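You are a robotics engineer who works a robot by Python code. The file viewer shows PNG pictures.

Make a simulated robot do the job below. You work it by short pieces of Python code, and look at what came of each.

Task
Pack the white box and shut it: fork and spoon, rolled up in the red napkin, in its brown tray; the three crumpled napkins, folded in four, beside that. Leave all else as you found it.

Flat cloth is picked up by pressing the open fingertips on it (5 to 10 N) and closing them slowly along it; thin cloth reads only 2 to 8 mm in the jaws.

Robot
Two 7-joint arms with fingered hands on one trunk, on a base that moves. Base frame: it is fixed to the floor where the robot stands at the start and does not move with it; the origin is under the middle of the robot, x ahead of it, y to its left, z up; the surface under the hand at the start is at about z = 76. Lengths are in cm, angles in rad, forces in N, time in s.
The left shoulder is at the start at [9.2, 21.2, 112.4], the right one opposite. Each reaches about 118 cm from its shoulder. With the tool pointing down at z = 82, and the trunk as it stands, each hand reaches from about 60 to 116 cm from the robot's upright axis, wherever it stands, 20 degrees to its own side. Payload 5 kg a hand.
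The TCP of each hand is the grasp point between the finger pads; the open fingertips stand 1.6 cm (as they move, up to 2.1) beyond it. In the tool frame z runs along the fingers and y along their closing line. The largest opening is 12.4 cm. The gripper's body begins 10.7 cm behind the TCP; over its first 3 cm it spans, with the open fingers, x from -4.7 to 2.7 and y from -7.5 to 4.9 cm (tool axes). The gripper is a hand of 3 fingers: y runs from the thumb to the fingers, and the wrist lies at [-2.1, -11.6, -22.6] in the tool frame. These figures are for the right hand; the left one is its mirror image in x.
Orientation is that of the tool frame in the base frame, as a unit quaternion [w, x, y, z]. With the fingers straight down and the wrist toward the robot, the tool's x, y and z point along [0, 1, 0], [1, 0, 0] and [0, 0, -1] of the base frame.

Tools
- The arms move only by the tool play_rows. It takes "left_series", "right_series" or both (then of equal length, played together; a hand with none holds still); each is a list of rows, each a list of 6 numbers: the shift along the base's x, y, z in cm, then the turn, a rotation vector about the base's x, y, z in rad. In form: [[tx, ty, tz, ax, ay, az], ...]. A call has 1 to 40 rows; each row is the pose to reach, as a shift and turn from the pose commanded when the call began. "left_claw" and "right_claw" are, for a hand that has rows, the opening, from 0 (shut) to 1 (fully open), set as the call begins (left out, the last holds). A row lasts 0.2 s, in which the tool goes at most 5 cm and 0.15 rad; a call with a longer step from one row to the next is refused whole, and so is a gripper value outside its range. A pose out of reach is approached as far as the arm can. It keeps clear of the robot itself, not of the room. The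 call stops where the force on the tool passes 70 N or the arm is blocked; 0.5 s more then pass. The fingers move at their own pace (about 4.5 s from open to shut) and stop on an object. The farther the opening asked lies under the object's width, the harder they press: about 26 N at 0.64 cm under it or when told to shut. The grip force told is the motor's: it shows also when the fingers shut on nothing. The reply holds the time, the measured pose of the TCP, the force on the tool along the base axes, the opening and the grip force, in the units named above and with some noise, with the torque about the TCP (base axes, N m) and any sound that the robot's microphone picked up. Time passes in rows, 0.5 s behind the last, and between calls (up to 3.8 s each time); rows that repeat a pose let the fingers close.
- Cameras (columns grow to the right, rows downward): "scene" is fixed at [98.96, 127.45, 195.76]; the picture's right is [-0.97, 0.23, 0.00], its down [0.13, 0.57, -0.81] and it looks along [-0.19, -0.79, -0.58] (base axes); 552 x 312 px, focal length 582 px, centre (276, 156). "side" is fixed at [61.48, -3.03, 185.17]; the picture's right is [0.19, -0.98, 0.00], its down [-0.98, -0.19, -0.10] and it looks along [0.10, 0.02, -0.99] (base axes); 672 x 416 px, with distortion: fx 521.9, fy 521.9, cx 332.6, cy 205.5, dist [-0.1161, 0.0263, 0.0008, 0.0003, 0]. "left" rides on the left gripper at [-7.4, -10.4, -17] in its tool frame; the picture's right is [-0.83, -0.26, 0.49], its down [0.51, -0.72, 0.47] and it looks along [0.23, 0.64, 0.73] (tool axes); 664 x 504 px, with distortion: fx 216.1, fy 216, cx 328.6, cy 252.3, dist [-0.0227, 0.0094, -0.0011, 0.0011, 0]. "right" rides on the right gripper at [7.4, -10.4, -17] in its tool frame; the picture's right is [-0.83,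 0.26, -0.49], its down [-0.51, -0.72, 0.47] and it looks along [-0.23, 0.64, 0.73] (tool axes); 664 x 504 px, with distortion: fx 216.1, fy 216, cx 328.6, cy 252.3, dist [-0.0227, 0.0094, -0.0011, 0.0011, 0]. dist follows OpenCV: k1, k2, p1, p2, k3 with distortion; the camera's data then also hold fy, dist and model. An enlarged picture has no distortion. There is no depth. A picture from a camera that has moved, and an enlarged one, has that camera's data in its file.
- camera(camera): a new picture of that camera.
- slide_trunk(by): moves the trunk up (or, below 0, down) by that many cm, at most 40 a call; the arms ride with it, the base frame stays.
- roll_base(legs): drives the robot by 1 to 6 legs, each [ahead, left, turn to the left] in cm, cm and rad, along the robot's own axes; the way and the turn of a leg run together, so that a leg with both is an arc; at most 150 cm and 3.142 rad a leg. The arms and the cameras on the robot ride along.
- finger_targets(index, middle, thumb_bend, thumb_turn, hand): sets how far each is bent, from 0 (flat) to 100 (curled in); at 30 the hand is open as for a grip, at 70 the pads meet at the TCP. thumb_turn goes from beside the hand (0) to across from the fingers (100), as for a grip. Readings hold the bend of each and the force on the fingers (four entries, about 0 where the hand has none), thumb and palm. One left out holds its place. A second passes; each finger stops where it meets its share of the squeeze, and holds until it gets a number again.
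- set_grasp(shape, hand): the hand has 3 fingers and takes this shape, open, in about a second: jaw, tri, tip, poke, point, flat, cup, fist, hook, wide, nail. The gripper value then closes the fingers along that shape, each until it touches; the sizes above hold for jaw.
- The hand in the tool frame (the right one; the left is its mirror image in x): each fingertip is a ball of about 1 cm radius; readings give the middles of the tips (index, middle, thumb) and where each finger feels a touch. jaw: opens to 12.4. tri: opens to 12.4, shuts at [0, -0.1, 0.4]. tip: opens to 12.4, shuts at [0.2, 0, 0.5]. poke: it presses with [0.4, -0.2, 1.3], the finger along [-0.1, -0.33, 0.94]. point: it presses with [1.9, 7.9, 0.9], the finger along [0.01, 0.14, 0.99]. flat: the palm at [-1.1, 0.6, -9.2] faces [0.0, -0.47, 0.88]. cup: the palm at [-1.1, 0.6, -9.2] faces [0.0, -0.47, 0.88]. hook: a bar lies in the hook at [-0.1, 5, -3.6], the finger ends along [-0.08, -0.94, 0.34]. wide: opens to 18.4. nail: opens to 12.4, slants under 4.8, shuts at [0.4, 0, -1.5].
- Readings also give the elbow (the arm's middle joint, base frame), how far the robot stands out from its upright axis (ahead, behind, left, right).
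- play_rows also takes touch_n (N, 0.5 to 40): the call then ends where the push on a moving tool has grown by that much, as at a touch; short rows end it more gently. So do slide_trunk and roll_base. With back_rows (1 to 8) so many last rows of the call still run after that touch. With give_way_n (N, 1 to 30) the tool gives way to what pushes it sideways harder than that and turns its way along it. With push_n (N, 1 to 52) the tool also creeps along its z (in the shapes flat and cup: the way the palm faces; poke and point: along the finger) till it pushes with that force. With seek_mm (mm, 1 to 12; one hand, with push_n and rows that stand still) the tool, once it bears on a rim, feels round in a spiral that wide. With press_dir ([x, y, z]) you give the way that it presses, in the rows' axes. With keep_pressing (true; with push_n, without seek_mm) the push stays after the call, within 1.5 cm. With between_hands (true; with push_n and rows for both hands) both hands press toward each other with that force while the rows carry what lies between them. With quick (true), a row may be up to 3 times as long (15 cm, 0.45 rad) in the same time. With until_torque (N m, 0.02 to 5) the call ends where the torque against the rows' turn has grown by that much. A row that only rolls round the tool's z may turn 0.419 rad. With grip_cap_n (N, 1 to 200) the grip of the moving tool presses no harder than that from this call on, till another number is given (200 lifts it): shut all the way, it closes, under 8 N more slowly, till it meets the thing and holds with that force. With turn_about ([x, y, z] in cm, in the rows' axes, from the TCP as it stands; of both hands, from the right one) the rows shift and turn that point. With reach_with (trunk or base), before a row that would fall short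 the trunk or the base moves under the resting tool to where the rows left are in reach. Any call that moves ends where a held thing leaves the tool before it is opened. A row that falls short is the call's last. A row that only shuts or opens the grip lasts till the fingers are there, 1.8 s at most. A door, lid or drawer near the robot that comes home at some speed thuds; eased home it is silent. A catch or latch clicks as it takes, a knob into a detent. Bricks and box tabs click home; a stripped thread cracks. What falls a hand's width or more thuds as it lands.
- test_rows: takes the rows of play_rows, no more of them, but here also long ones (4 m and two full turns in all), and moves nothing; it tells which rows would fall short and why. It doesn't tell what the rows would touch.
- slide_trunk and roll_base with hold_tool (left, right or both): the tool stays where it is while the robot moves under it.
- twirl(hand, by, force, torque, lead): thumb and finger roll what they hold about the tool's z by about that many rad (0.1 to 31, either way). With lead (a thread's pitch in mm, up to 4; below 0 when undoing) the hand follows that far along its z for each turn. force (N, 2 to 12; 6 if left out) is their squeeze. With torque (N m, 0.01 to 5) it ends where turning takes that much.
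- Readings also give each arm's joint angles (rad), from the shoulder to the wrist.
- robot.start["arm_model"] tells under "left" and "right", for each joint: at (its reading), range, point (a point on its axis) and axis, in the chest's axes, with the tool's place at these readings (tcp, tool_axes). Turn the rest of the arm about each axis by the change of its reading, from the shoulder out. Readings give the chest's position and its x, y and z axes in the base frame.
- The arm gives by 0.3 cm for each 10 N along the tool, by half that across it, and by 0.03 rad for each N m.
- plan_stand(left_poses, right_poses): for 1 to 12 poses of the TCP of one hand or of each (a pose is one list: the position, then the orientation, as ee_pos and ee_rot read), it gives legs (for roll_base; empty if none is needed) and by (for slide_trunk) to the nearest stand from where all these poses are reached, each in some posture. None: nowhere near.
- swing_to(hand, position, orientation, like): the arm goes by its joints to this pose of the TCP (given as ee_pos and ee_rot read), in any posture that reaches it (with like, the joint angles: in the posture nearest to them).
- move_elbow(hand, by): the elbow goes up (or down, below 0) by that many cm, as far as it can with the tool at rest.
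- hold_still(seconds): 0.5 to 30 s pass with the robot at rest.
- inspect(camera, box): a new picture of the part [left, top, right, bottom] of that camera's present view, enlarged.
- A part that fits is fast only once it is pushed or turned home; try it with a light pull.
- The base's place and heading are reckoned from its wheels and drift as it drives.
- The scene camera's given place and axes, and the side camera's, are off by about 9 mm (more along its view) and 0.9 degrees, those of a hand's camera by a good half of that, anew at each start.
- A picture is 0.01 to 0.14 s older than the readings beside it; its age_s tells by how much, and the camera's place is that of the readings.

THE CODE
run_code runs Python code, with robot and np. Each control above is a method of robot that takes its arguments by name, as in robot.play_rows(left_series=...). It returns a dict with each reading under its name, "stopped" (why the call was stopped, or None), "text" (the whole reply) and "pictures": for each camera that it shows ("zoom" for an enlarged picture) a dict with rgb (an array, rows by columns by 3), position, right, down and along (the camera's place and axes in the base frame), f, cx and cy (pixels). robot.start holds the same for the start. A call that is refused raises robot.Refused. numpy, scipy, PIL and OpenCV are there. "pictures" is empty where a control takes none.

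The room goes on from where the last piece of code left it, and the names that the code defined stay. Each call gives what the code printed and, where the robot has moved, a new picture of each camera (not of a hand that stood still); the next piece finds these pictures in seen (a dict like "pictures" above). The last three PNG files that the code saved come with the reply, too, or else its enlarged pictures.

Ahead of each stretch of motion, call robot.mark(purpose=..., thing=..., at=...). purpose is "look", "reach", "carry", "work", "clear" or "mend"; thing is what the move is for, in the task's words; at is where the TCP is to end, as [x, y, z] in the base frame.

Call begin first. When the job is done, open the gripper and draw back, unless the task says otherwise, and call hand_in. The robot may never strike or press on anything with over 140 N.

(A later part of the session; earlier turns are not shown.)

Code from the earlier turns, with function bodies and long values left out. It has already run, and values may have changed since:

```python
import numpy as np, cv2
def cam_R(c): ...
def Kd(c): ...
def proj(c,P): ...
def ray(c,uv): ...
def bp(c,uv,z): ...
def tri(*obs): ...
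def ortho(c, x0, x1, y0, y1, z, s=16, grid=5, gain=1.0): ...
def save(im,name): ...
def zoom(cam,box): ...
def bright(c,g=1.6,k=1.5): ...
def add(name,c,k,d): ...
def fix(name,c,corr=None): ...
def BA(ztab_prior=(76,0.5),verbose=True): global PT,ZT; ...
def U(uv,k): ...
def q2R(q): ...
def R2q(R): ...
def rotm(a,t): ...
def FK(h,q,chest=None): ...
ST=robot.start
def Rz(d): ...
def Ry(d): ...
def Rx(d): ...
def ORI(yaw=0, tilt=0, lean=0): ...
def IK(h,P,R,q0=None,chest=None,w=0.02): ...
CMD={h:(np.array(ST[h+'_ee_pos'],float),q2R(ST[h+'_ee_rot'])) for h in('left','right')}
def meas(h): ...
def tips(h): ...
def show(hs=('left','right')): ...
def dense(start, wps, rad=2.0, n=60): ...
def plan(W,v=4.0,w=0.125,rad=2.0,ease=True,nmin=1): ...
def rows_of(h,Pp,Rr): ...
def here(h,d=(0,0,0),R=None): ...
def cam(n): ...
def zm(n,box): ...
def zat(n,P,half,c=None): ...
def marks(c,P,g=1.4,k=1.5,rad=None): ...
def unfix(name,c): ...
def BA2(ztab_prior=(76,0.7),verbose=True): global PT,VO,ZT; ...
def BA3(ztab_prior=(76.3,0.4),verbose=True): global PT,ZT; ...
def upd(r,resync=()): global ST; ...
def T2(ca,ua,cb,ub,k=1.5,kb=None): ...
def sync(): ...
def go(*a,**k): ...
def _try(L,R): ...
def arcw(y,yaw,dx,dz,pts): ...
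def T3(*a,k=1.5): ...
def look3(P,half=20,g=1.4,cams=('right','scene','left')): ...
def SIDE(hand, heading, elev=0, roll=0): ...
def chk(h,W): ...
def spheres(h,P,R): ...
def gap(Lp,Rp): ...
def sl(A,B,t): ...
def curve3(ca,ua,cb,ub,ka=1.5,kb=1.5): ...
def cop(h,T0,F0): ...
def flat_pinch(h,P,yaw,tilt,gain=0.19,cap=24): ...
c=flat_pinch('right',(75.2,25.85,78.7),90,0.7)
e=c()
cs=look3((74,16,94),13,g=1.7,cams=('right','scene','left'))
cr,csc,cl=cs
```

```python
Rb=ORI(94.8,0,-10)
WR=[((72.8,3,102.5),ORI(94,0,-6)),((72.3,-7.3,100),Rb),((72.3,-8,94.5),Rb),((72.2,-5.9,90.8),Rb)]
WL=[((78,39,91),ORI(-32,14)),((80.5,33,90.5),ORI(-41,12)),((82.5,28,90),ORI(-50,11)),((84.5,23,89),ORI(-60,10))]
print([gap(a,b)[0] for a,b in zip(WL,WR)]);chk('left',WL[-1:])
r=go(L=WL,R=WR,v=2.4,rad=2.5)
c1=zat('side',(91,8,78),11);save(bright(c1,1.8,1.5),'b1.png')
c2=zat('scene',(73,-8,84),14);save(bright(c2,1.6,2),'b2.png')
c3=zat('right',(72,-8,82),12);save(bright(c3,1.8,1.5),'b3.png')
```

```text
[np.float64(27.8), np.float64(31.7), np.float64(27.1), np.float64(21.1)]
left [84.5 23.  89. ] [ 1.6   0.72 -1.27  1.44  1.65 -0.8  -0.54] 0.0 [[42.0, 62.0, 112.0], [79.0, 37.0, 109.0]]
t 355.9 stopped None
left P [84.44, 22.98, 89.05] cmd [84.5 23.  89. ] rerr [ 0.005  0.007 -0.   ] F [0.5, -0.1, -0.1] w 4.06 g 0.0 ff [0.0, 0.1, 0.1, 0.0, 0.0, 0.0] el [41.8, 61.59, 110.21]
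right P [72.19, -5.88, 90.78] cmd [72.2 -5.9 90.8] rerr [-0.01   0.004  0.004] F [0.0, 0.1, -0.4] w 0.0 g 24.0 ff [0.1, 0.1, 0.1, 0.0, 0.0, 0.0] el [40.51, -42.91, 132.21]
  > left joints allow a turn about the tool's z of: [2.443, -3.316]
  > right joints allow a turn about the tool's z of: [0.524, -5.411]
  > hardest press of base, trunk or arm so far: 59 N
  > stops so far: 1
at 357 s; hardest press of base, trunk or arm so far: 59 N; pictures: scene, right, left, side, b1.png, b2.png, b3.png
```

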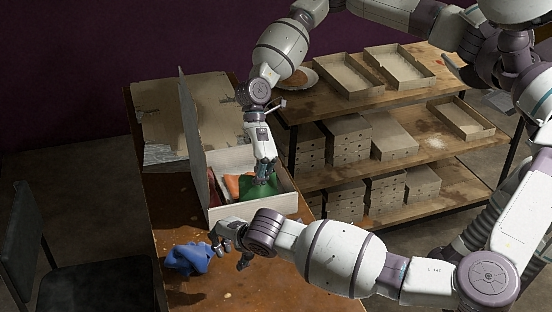

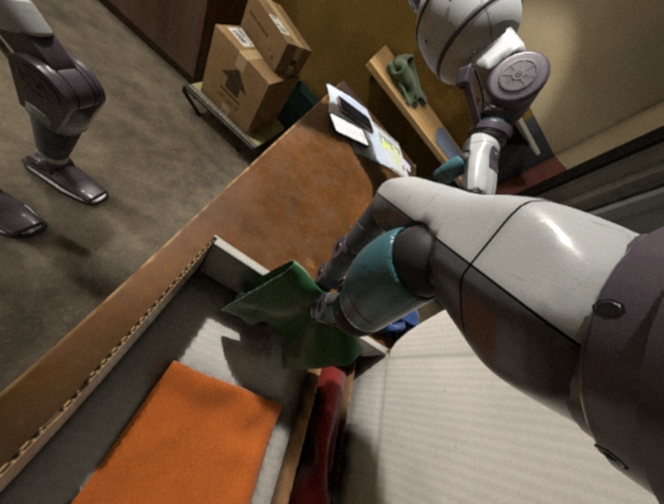

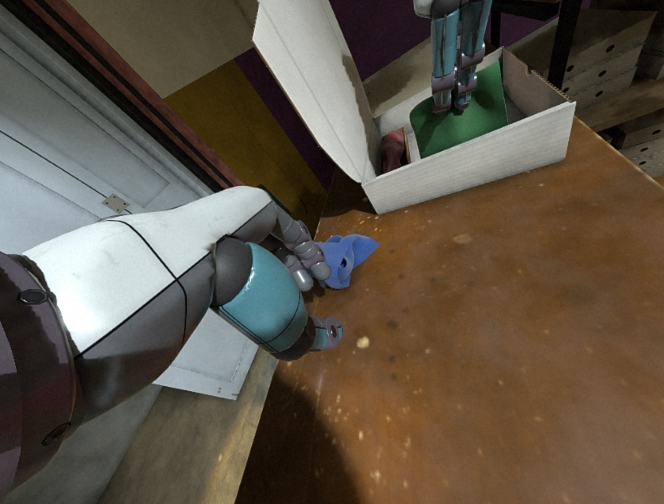

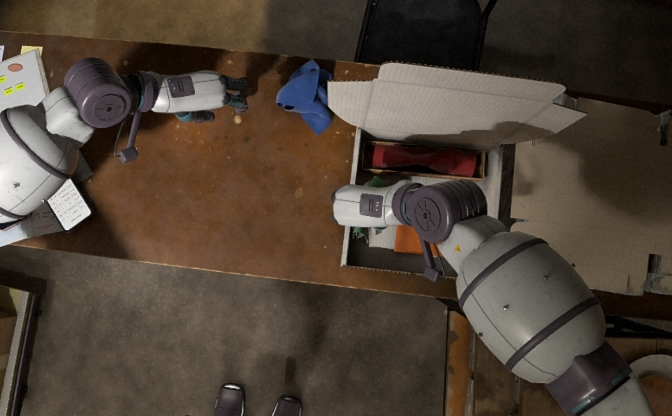

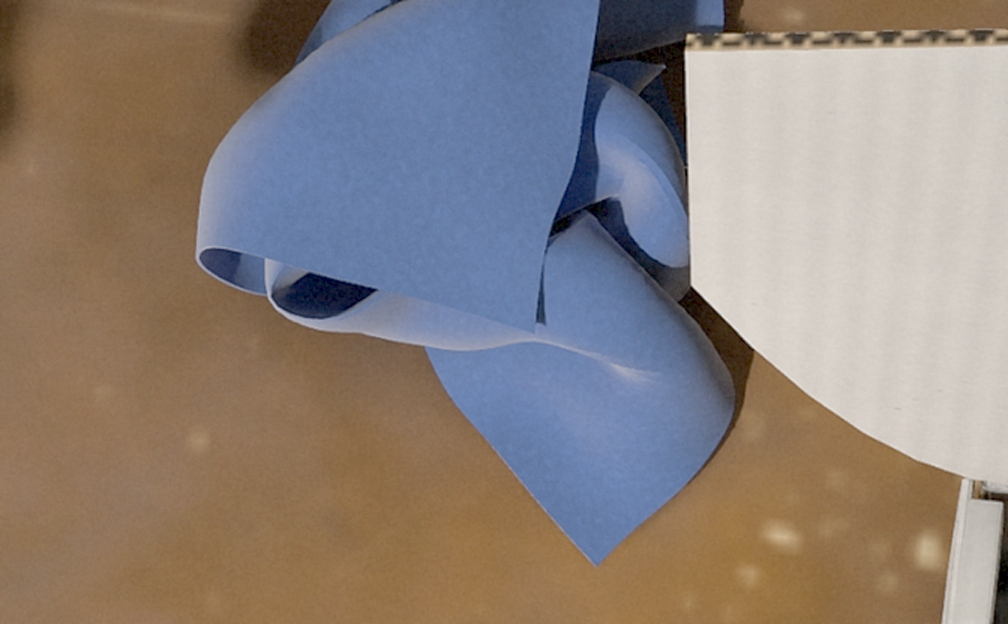

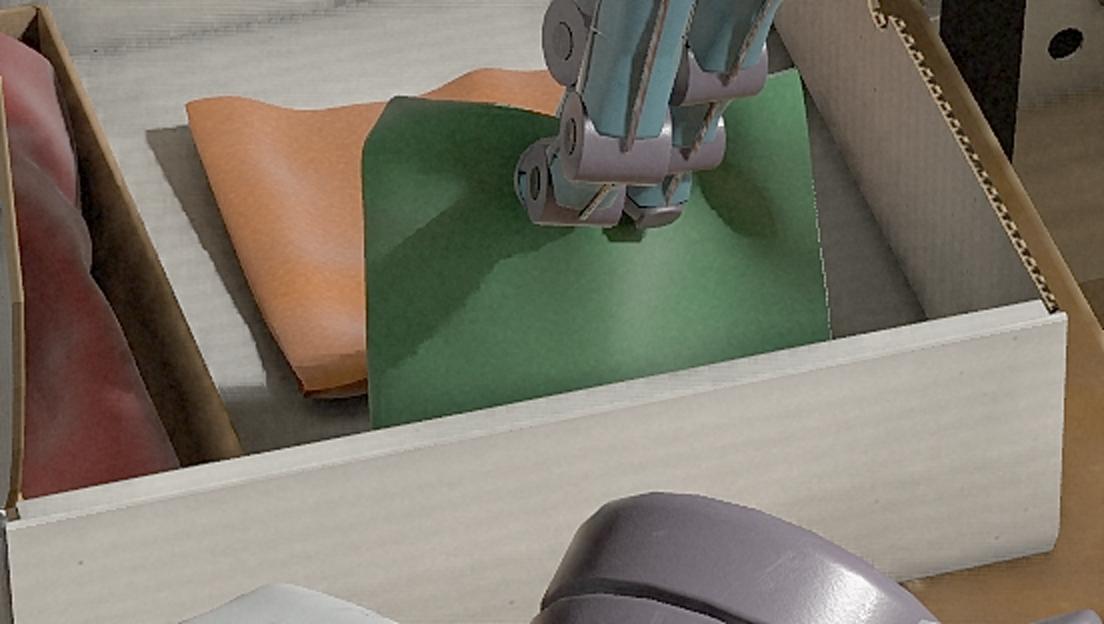

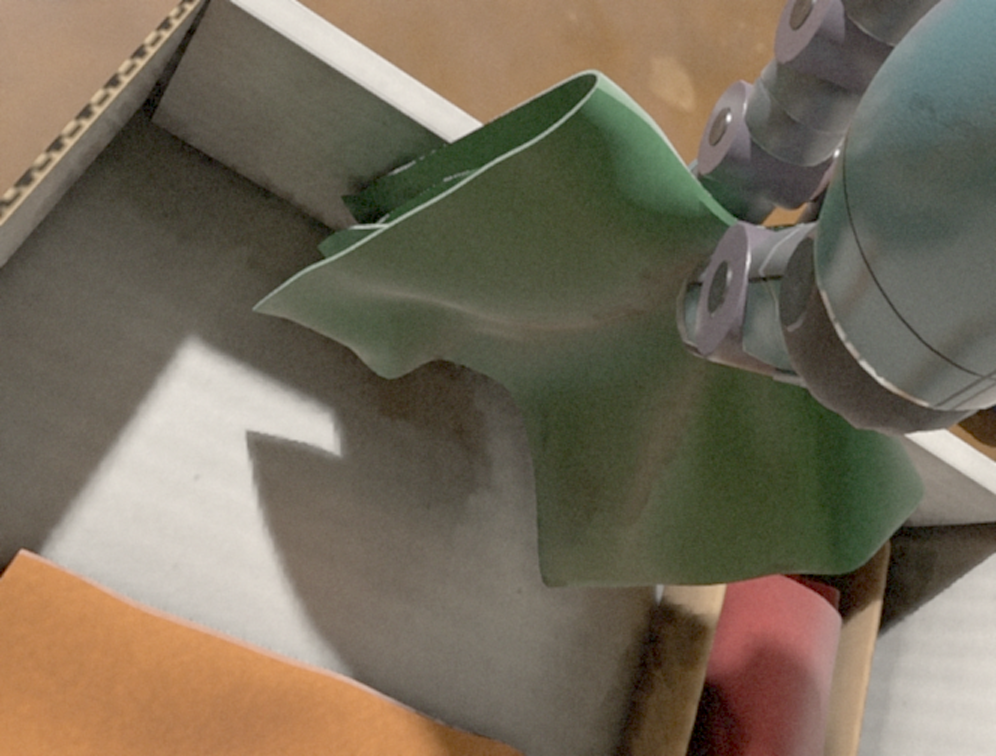

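```python
import inspect as _ins
show()
```

```text
t 355.9 stopped None
left P [84.44, 22.98, 89.05] cmd [84.5 23.  89. ] rerr [ 0.005  0.007 -0.   ] F [0.5, -0.1, -0.1] w 4.06 g 0.0 ff [0.0, 0.1, 0.1, 0.0, 0.0, 0.0] el [41.8, 61.59, 110.21]
right P [72.19, -5.88, 90.78] cmd [72.2 -5.9 90.8] rerr [-0.01   0.004  0.004] F [0.0, 0.1, -0.4] w 0.0 g 24.0 ff [0.1, 0.1, 0.1, 0.0, 0.0, 0.0] el [40.51, -42.91, 132.21]
  > left joints allow a turn about the tool's z of: [2.443, -3.316]
  > right joints allow a turn about the tool's z of: [0.524, -5.411]
  > hardest press of base, trunk or arm so far: 59 N
  > stops so far: 1
at 357 s; hardest press of base, trunk or arm so far: 59 N; pictures: none, as the robot has not moved
```

```python
cs=look3((73,-14,82),20,1.4,cams=('right','scene','side'))
```

```text
at 357 s; hardest press of base, trunk or arm so far: 59 N; pictures: a1.png, a2.png, a3.png
```

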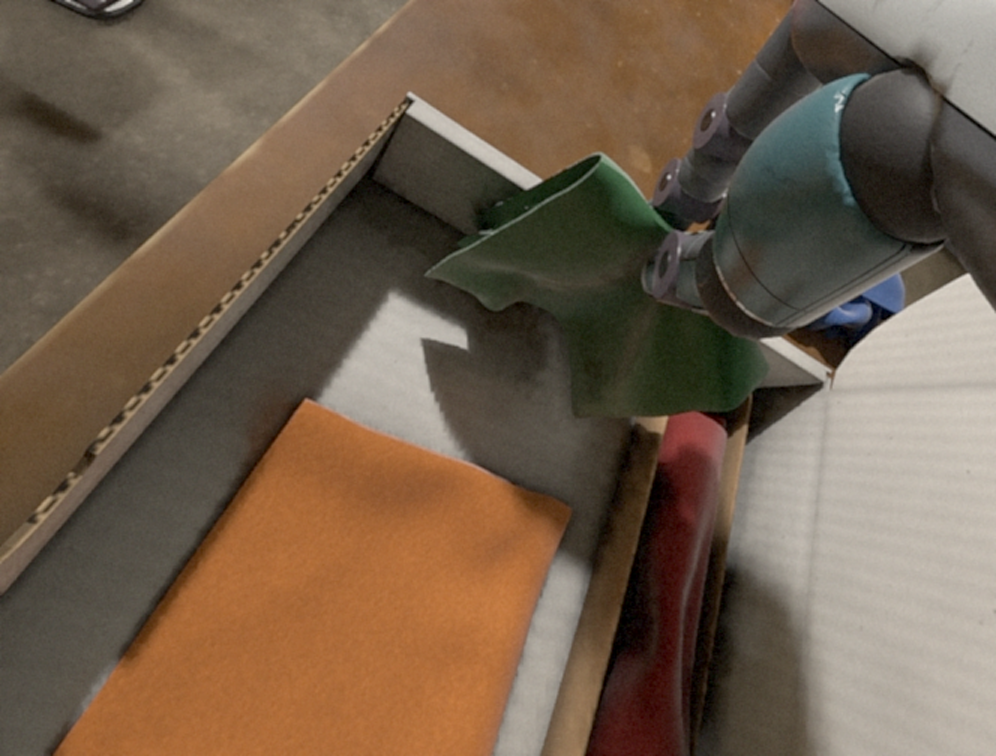

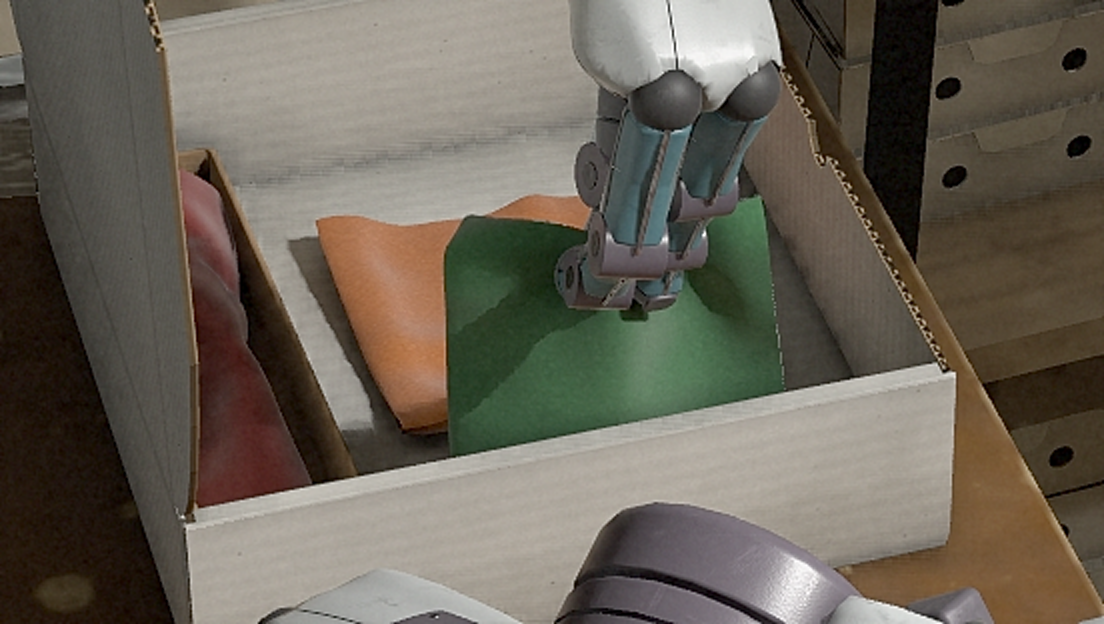

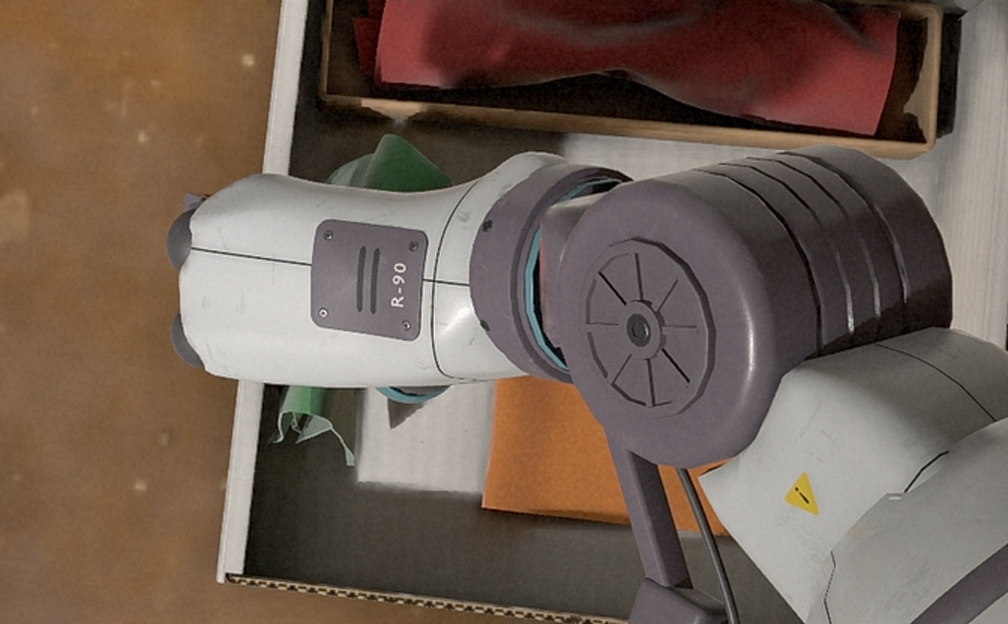

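```python
robot.mark(purpose='carry',thing='green napkin',at=[73.3,-21.8,80.5])
W=[((72.3,-7.7,88.5),ORI(94.8,0,-10)),((72.6,-11.5,86.8),ORI(94.8,3,-10)),((72.9,-16,84),ORI(94.8,6,-10)),((73.2,-20,81.5),ORI(94.8,9,-10)),((73.3,-21.8,80.5),ORI(94.8,10,-10))]
go(R=W,test=True)
chk('right',W)
```

```text
6 rows: every row is in reach
right fingertips at the last pose, as now bent (base frame): [[72.5, -21.5, 79.9], [74.9, -21.7, 80.5], [73.6, -23.1, 79.9]]
right [72.3 -7.7 88.5] [ 2.21  0.86 -2.18  1.67 -0.8   0.67  1.73] 0.0 [[40.0, -44.0, 131.0], [71.0, -19.0, 111.0]]
right [ 72.6 -11.5  86.8] [ 2.14  0.92 -2.12  1.61 -0.73  0.73  1.59] 0.0 [[38.0, -46.0, 128.0], [72.0, -24.0, 109.0]]
right [ 72.9 -16.   84. ] [ 2.04  0.97 -2.06  1.52 -0.64  0.79  1.43] 0.0 [[36.0, -47.0, 125.0], [72.0, -30.0, 105.0]]
right [ 73.2 -20.   81.5] [ 1.95  0.99 -2.01  1.41 -0.55  0.87  1.28] 0.0 [[35.0, -48.0, 123.0], [73.0, -35.0, 102.0]]
right [ 73.3 -21.8  80.5] [ 1.92  1.   -1.99  1.36 -0.52  0.91  1.22] 0.0 [[35.0, -48.0, 122.0], [73.0, -37.0, 101.0]]
at 357 s; hardest press of base, trunk or arm so far: 59 N; pictures: scene, side
```

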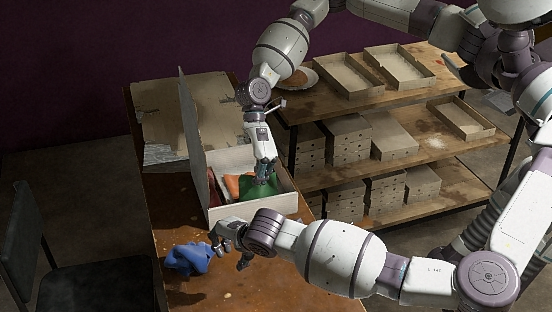

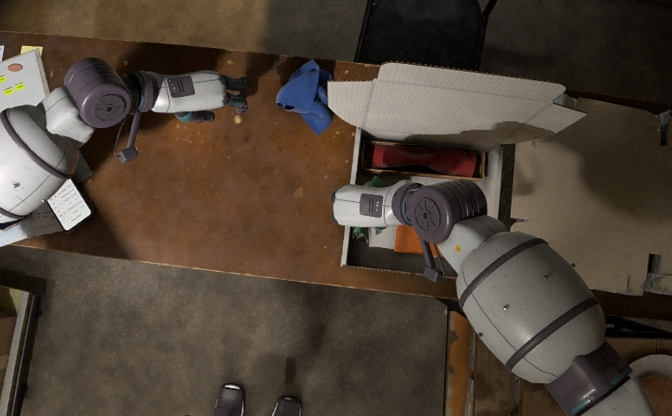

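```python
go(R=W,v=1.3,rad=2)
cs=look3((73,-16,79),20,1.4,cams=('right','scene','side'))
```

```text
t 360.3 stopped None
right P [73.31, -21.8, 80.54] cmd [ 73.3 -21.8  80.5] rerr [ 0.007 -0.002  0.001] F [-0.1, 0.5, -0.3] w 0.0 g 23.6 ff [0.1, 0.0, 0.0, 0.0, 0.0, 0.0] el [34.89, -47.91, 121.2]
  > right joints allow a turn about the tool's z of: [1.222, -5.585]
  > hardest press of base, trunk or arm so far: 59 N
  > stops so far: 1
at 360 s; hardest press of base, trunk or arm so far: 59 N; pictures: scene, right, side, a1.png, a2.png, a3.png
```

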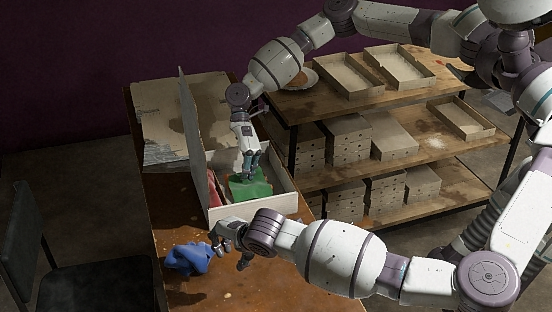

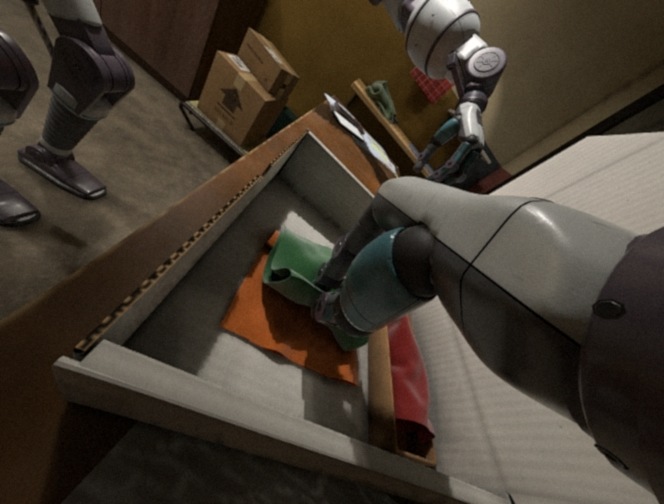

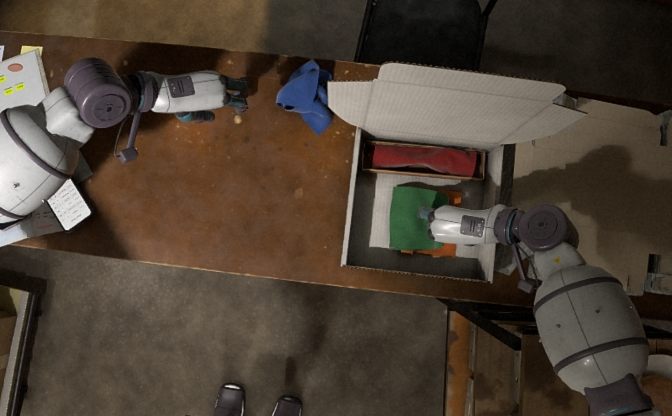

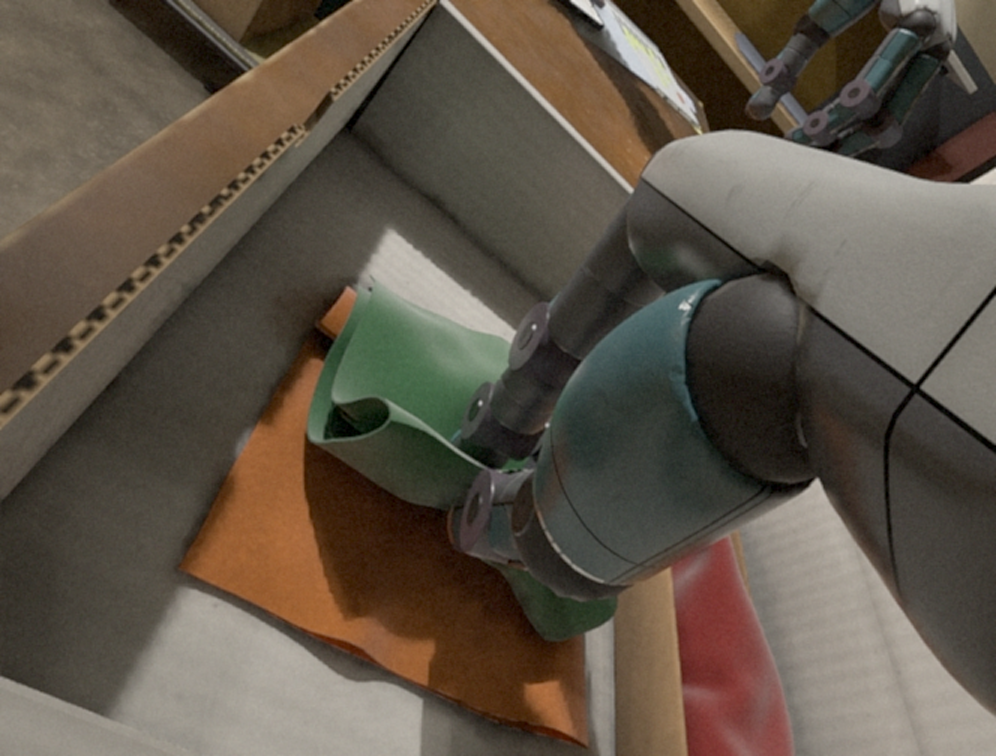

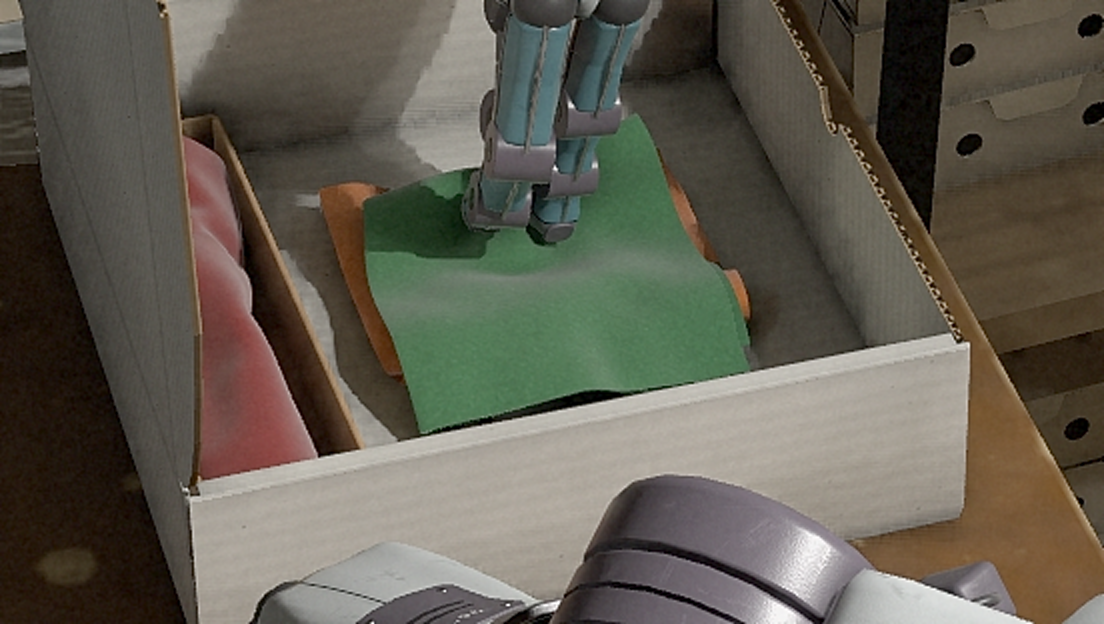

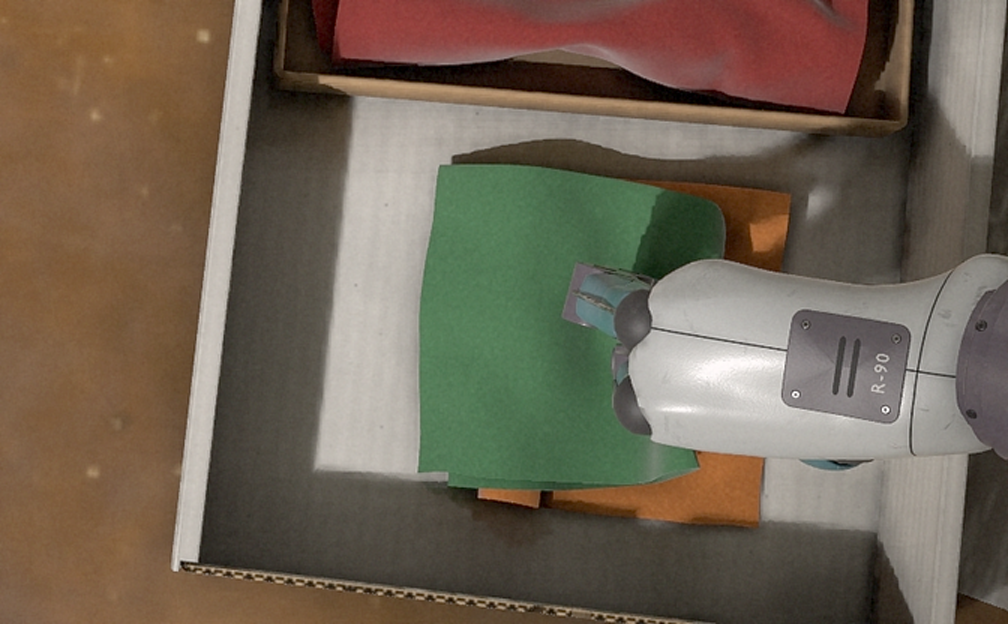

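```python
cs=look3((68,-17,78),8,1.6,cams=('right','scene','side'))
```

```text
at 360 s; hardest press of base, trunk or arm so far: 59 N; pictures: a1.png, a2.png, a3.png
```

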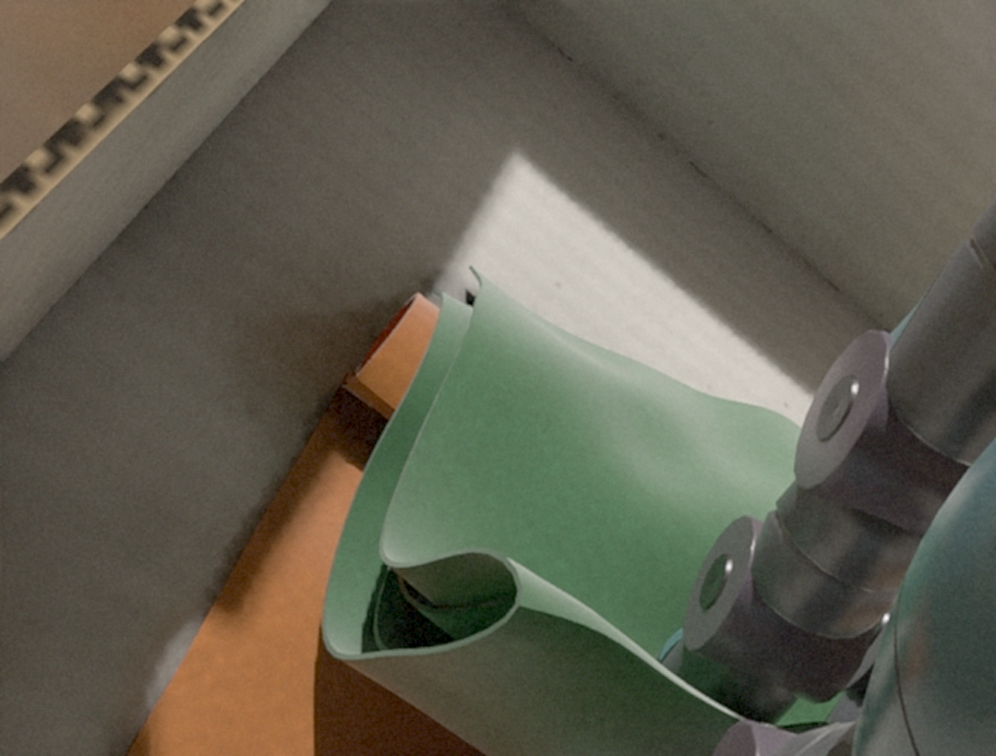

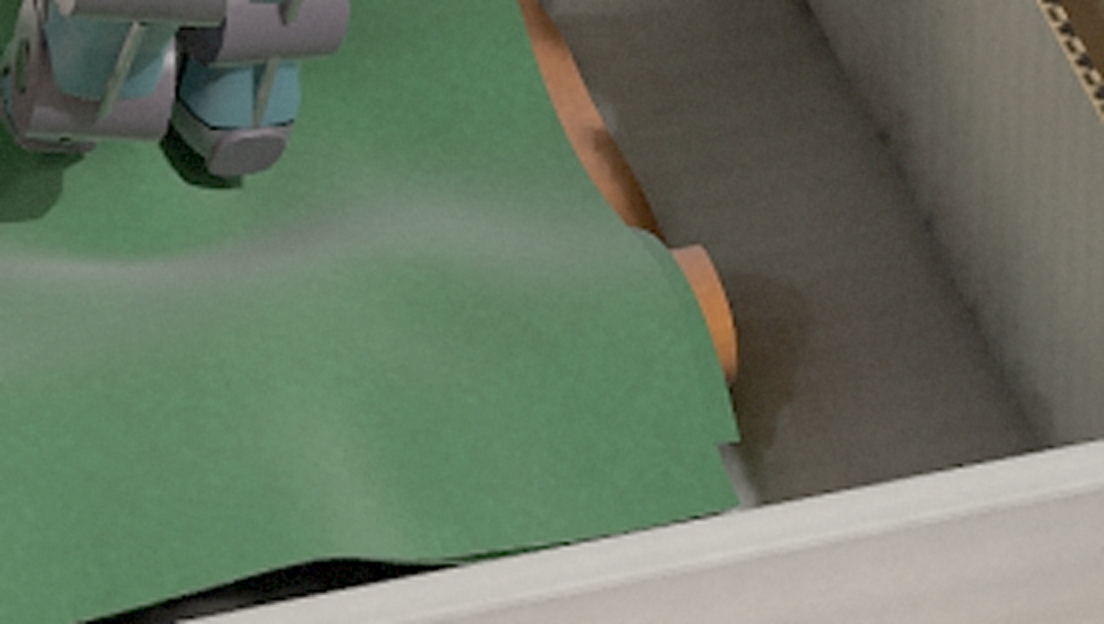

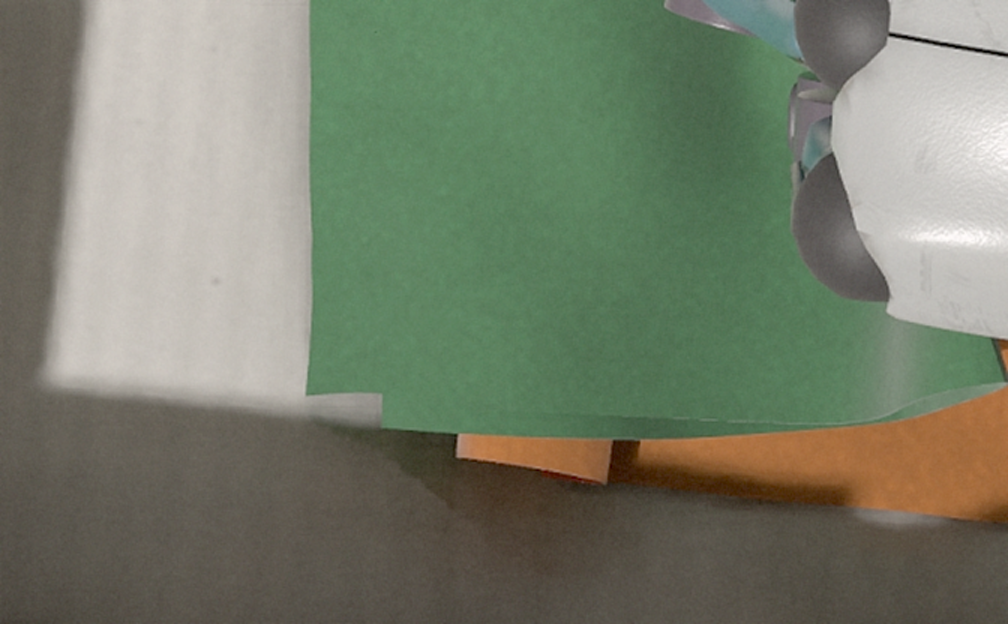

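```python
cr,csn,csd=cs
print(tri((cr,U((418,293),1.5)),(csd,U((457,457),1.5))))
print(tri((cr,U((345,378),1.5)),(csd,U((606,484),1.5)),(csn,U((703,247),2))))
print(tri((cr,U((478,272),1.5)),(csd,U((308,394),1.5))))
print(tri((cr,U((443,293),1.5)),(csd,U((383,428),1.5)),(csn,U((738,441),2))))
a=zat('scene',(79,-17,78),8);save(bright(a,1.6,2),'a1.png')
b=zat('side',(74,-19,77),14);save(ortho(b,62,85,-33,-6,77,s=36,gain=1.5),'a2.png')
c=zat('right',(70,-21,78),5);save(bright(c,1.9,1.5),'a3.png')
```

```text
(array([ 65.83, -16.64,  77.94]), [array([-8. , -6.8]), array([ 2.2, -9.8])])
(array([ 65.72, -19.  ,  77.7 ]), [array([-11.8,  -7.7]), array([-3.9, -3.6]), array([-8.4, -2.4])])
(array([ 66.44, -14.17,  77.15]), [array([-8.7, -7.7]), array([  3. , -11.9])])
(array([ 66.04, -15.31,  77.1 ]), [array([-15. ,  -9.3]), array([-4.4, -9.1]), array([-8.7, -3.9])])
at 360 s; hardest press of base, trunk or arm so far: 59 N; pictures: a1.png, a2.png, a3.png
```

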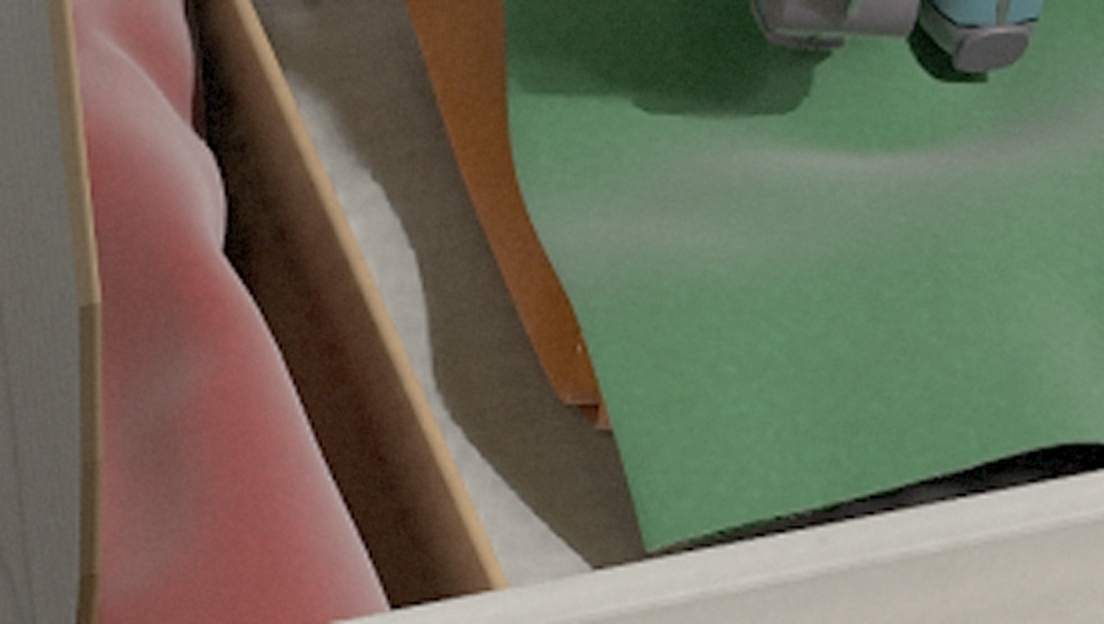

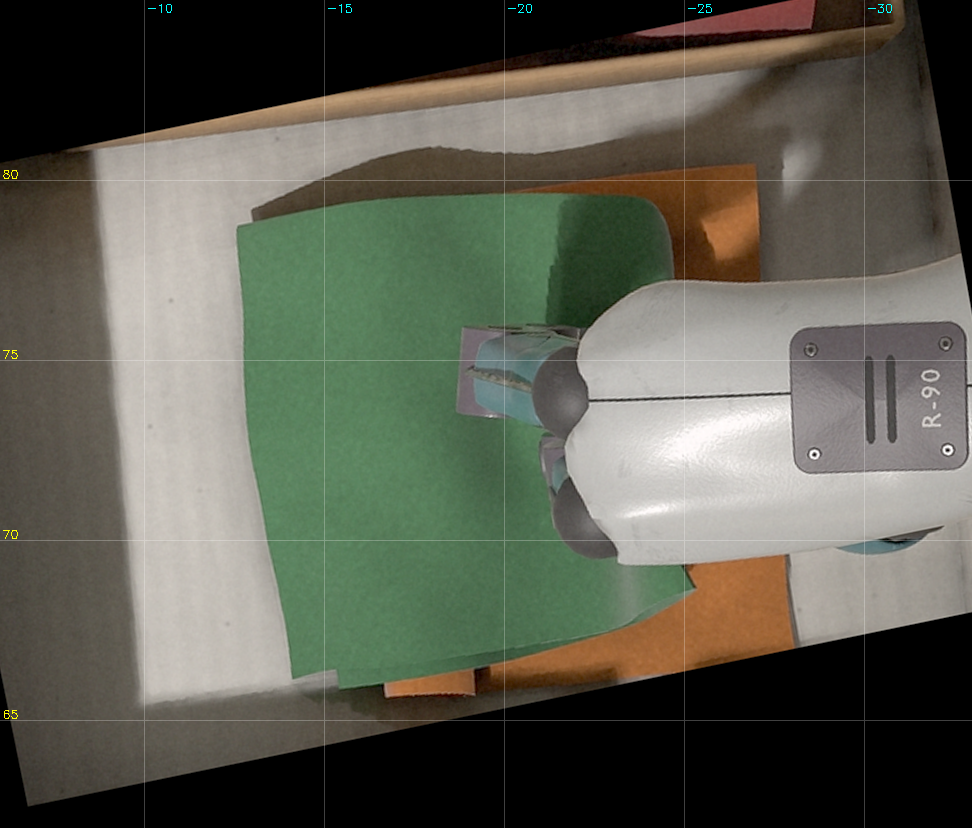

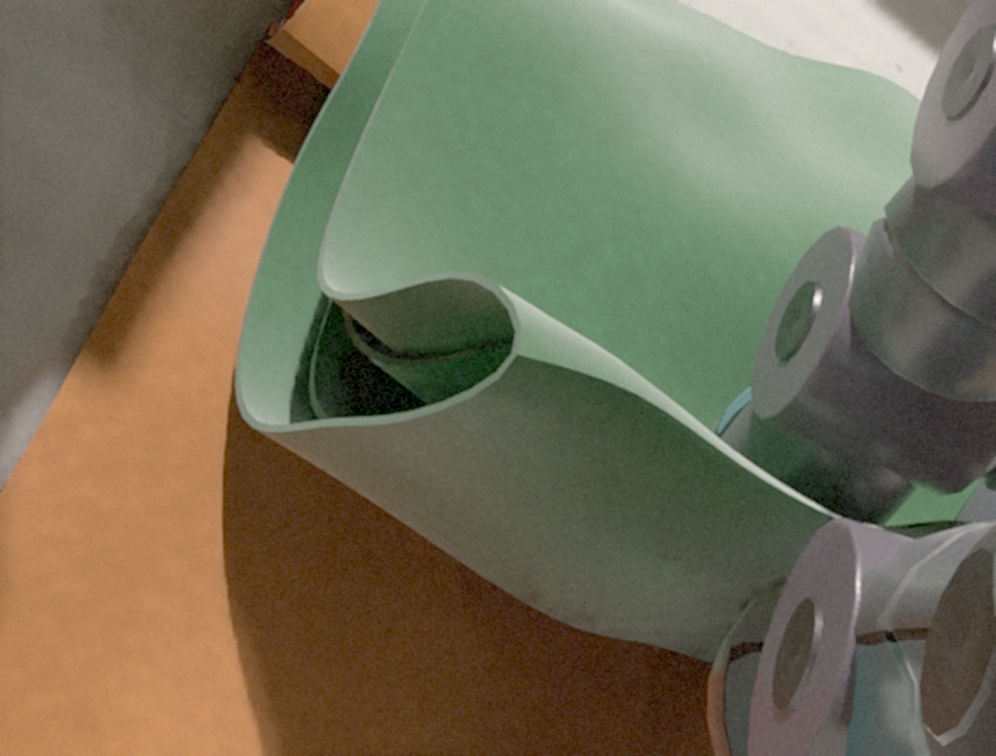

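```python
robot.mark(purpose='mend',thing='orange napkin corner (lift the green napkin off it)',at=[72.3,-6.4,90.8])
W=[((73.2,-19.8,84.5),ORI(94.8,6,-10)),((73,-16,88.6),ORI(94.8,3,-10)),((72.7,-11.5,91.0),ORI(94.8,0,-10)),((72.3,-6.4,90.8),ORI(94.8,0,-10))]
go(R=W,v=1.6,rad=2)
cs=look3((72,-15,79),16,1.5,cams=('right','scene','side'))
```

```text
t 363.5 stopped None
right P [72.28, -6.41, 90.75] cmd [72.3 -6.4 90.8] rerr [-0.003  0.004 -0.006] F [0.1, 0.5, -0.6] w 0.0 g 24.3 ff [0.0, 0.1, 0.1, 0.0, 0.0, 0.0] el [39.99, -43.59, 131.29]
  > right joints allow a turn about the tool's z of: [0.524, -5.411]
  > hardest press of base, trunk or arm so far: 59 N
  > stops so far: 1
at 364 s; hardest press of base, trunk or arm so far: 59 N; pictures: scene, right, side, a1.png, a2.png, a3.png
```

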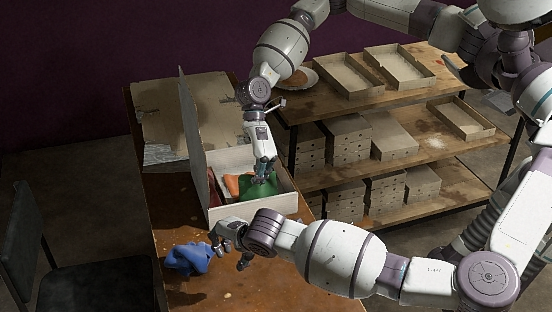

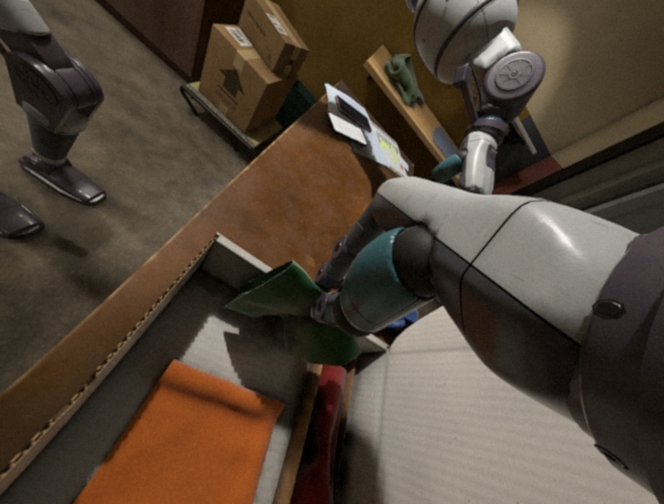

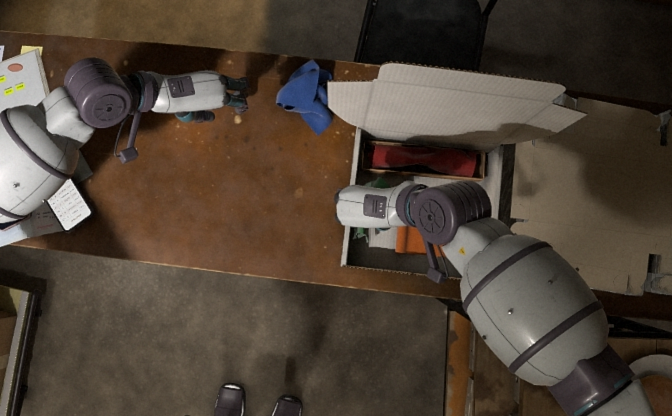

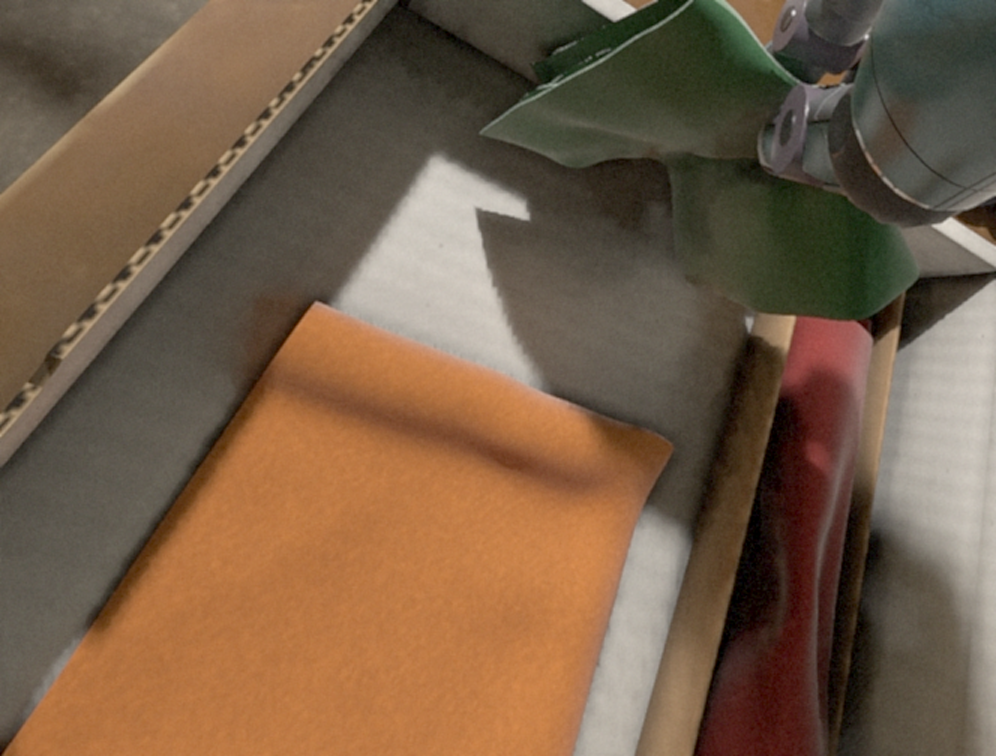

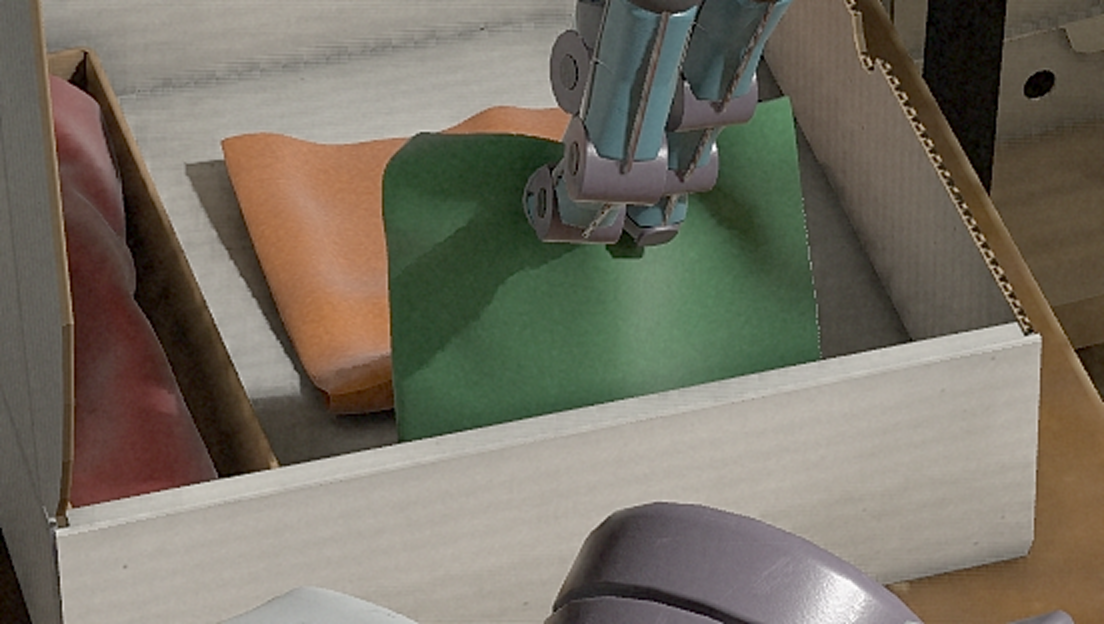

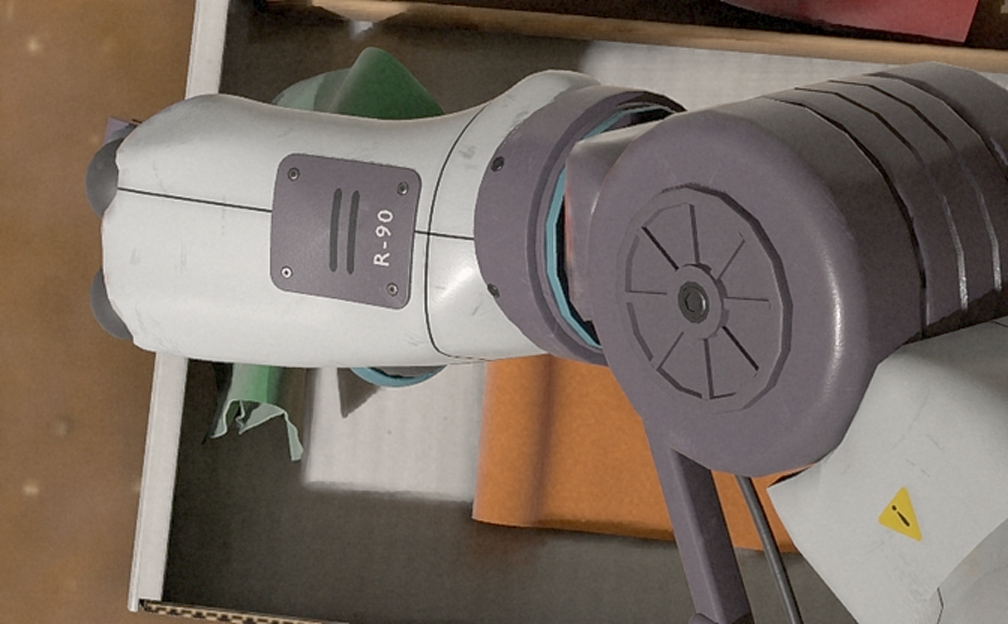

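```python
robot.mark(purpose='carry',thing='green napkin',at=[73.2,-18.2,80.2])
W=[((72.4,-8.1,88.5),ORI(94.8,0,-10)),((72.6,-11.5,86.6),ORI(94.8,3,-10)),((72.9,-15.1,83.6),ORI(94.8,7,-10)),((73.1,-17.4,81.3),ORI(94.8,12,-10)),((73.2,-18.2,80.2),ORI(94.8,15,-10))]
go(R=W,v=1.3,rad=2)
cs=look3((72,-15,78),14,1.5,cams=('right','scene','side'))
```

```text
t 367.3 stopped None
right P [73.26, -18.23, 80.19] cmd [ 73.2 -18.2  80.2] rerr [ 0.003 -0.003  0.004] F [0.3, 0.2, -0.1] w 0.0 g 24.2 ff [0.1, 0.1, 0.0, 0.1, 0.0, 0.1] el [35.49, -47.2, 119.69]
  > right joints allow a turn about the tool's z of: [4.189, -5.934]
  > hardest press of base, trunk or arm so far: 59 N
  > stops so far: 1
at 367 s; hardest press of base, trunk or arm so far: 59 N; pictures: scene, right, side, a1.png, a2.png, a3.png
```

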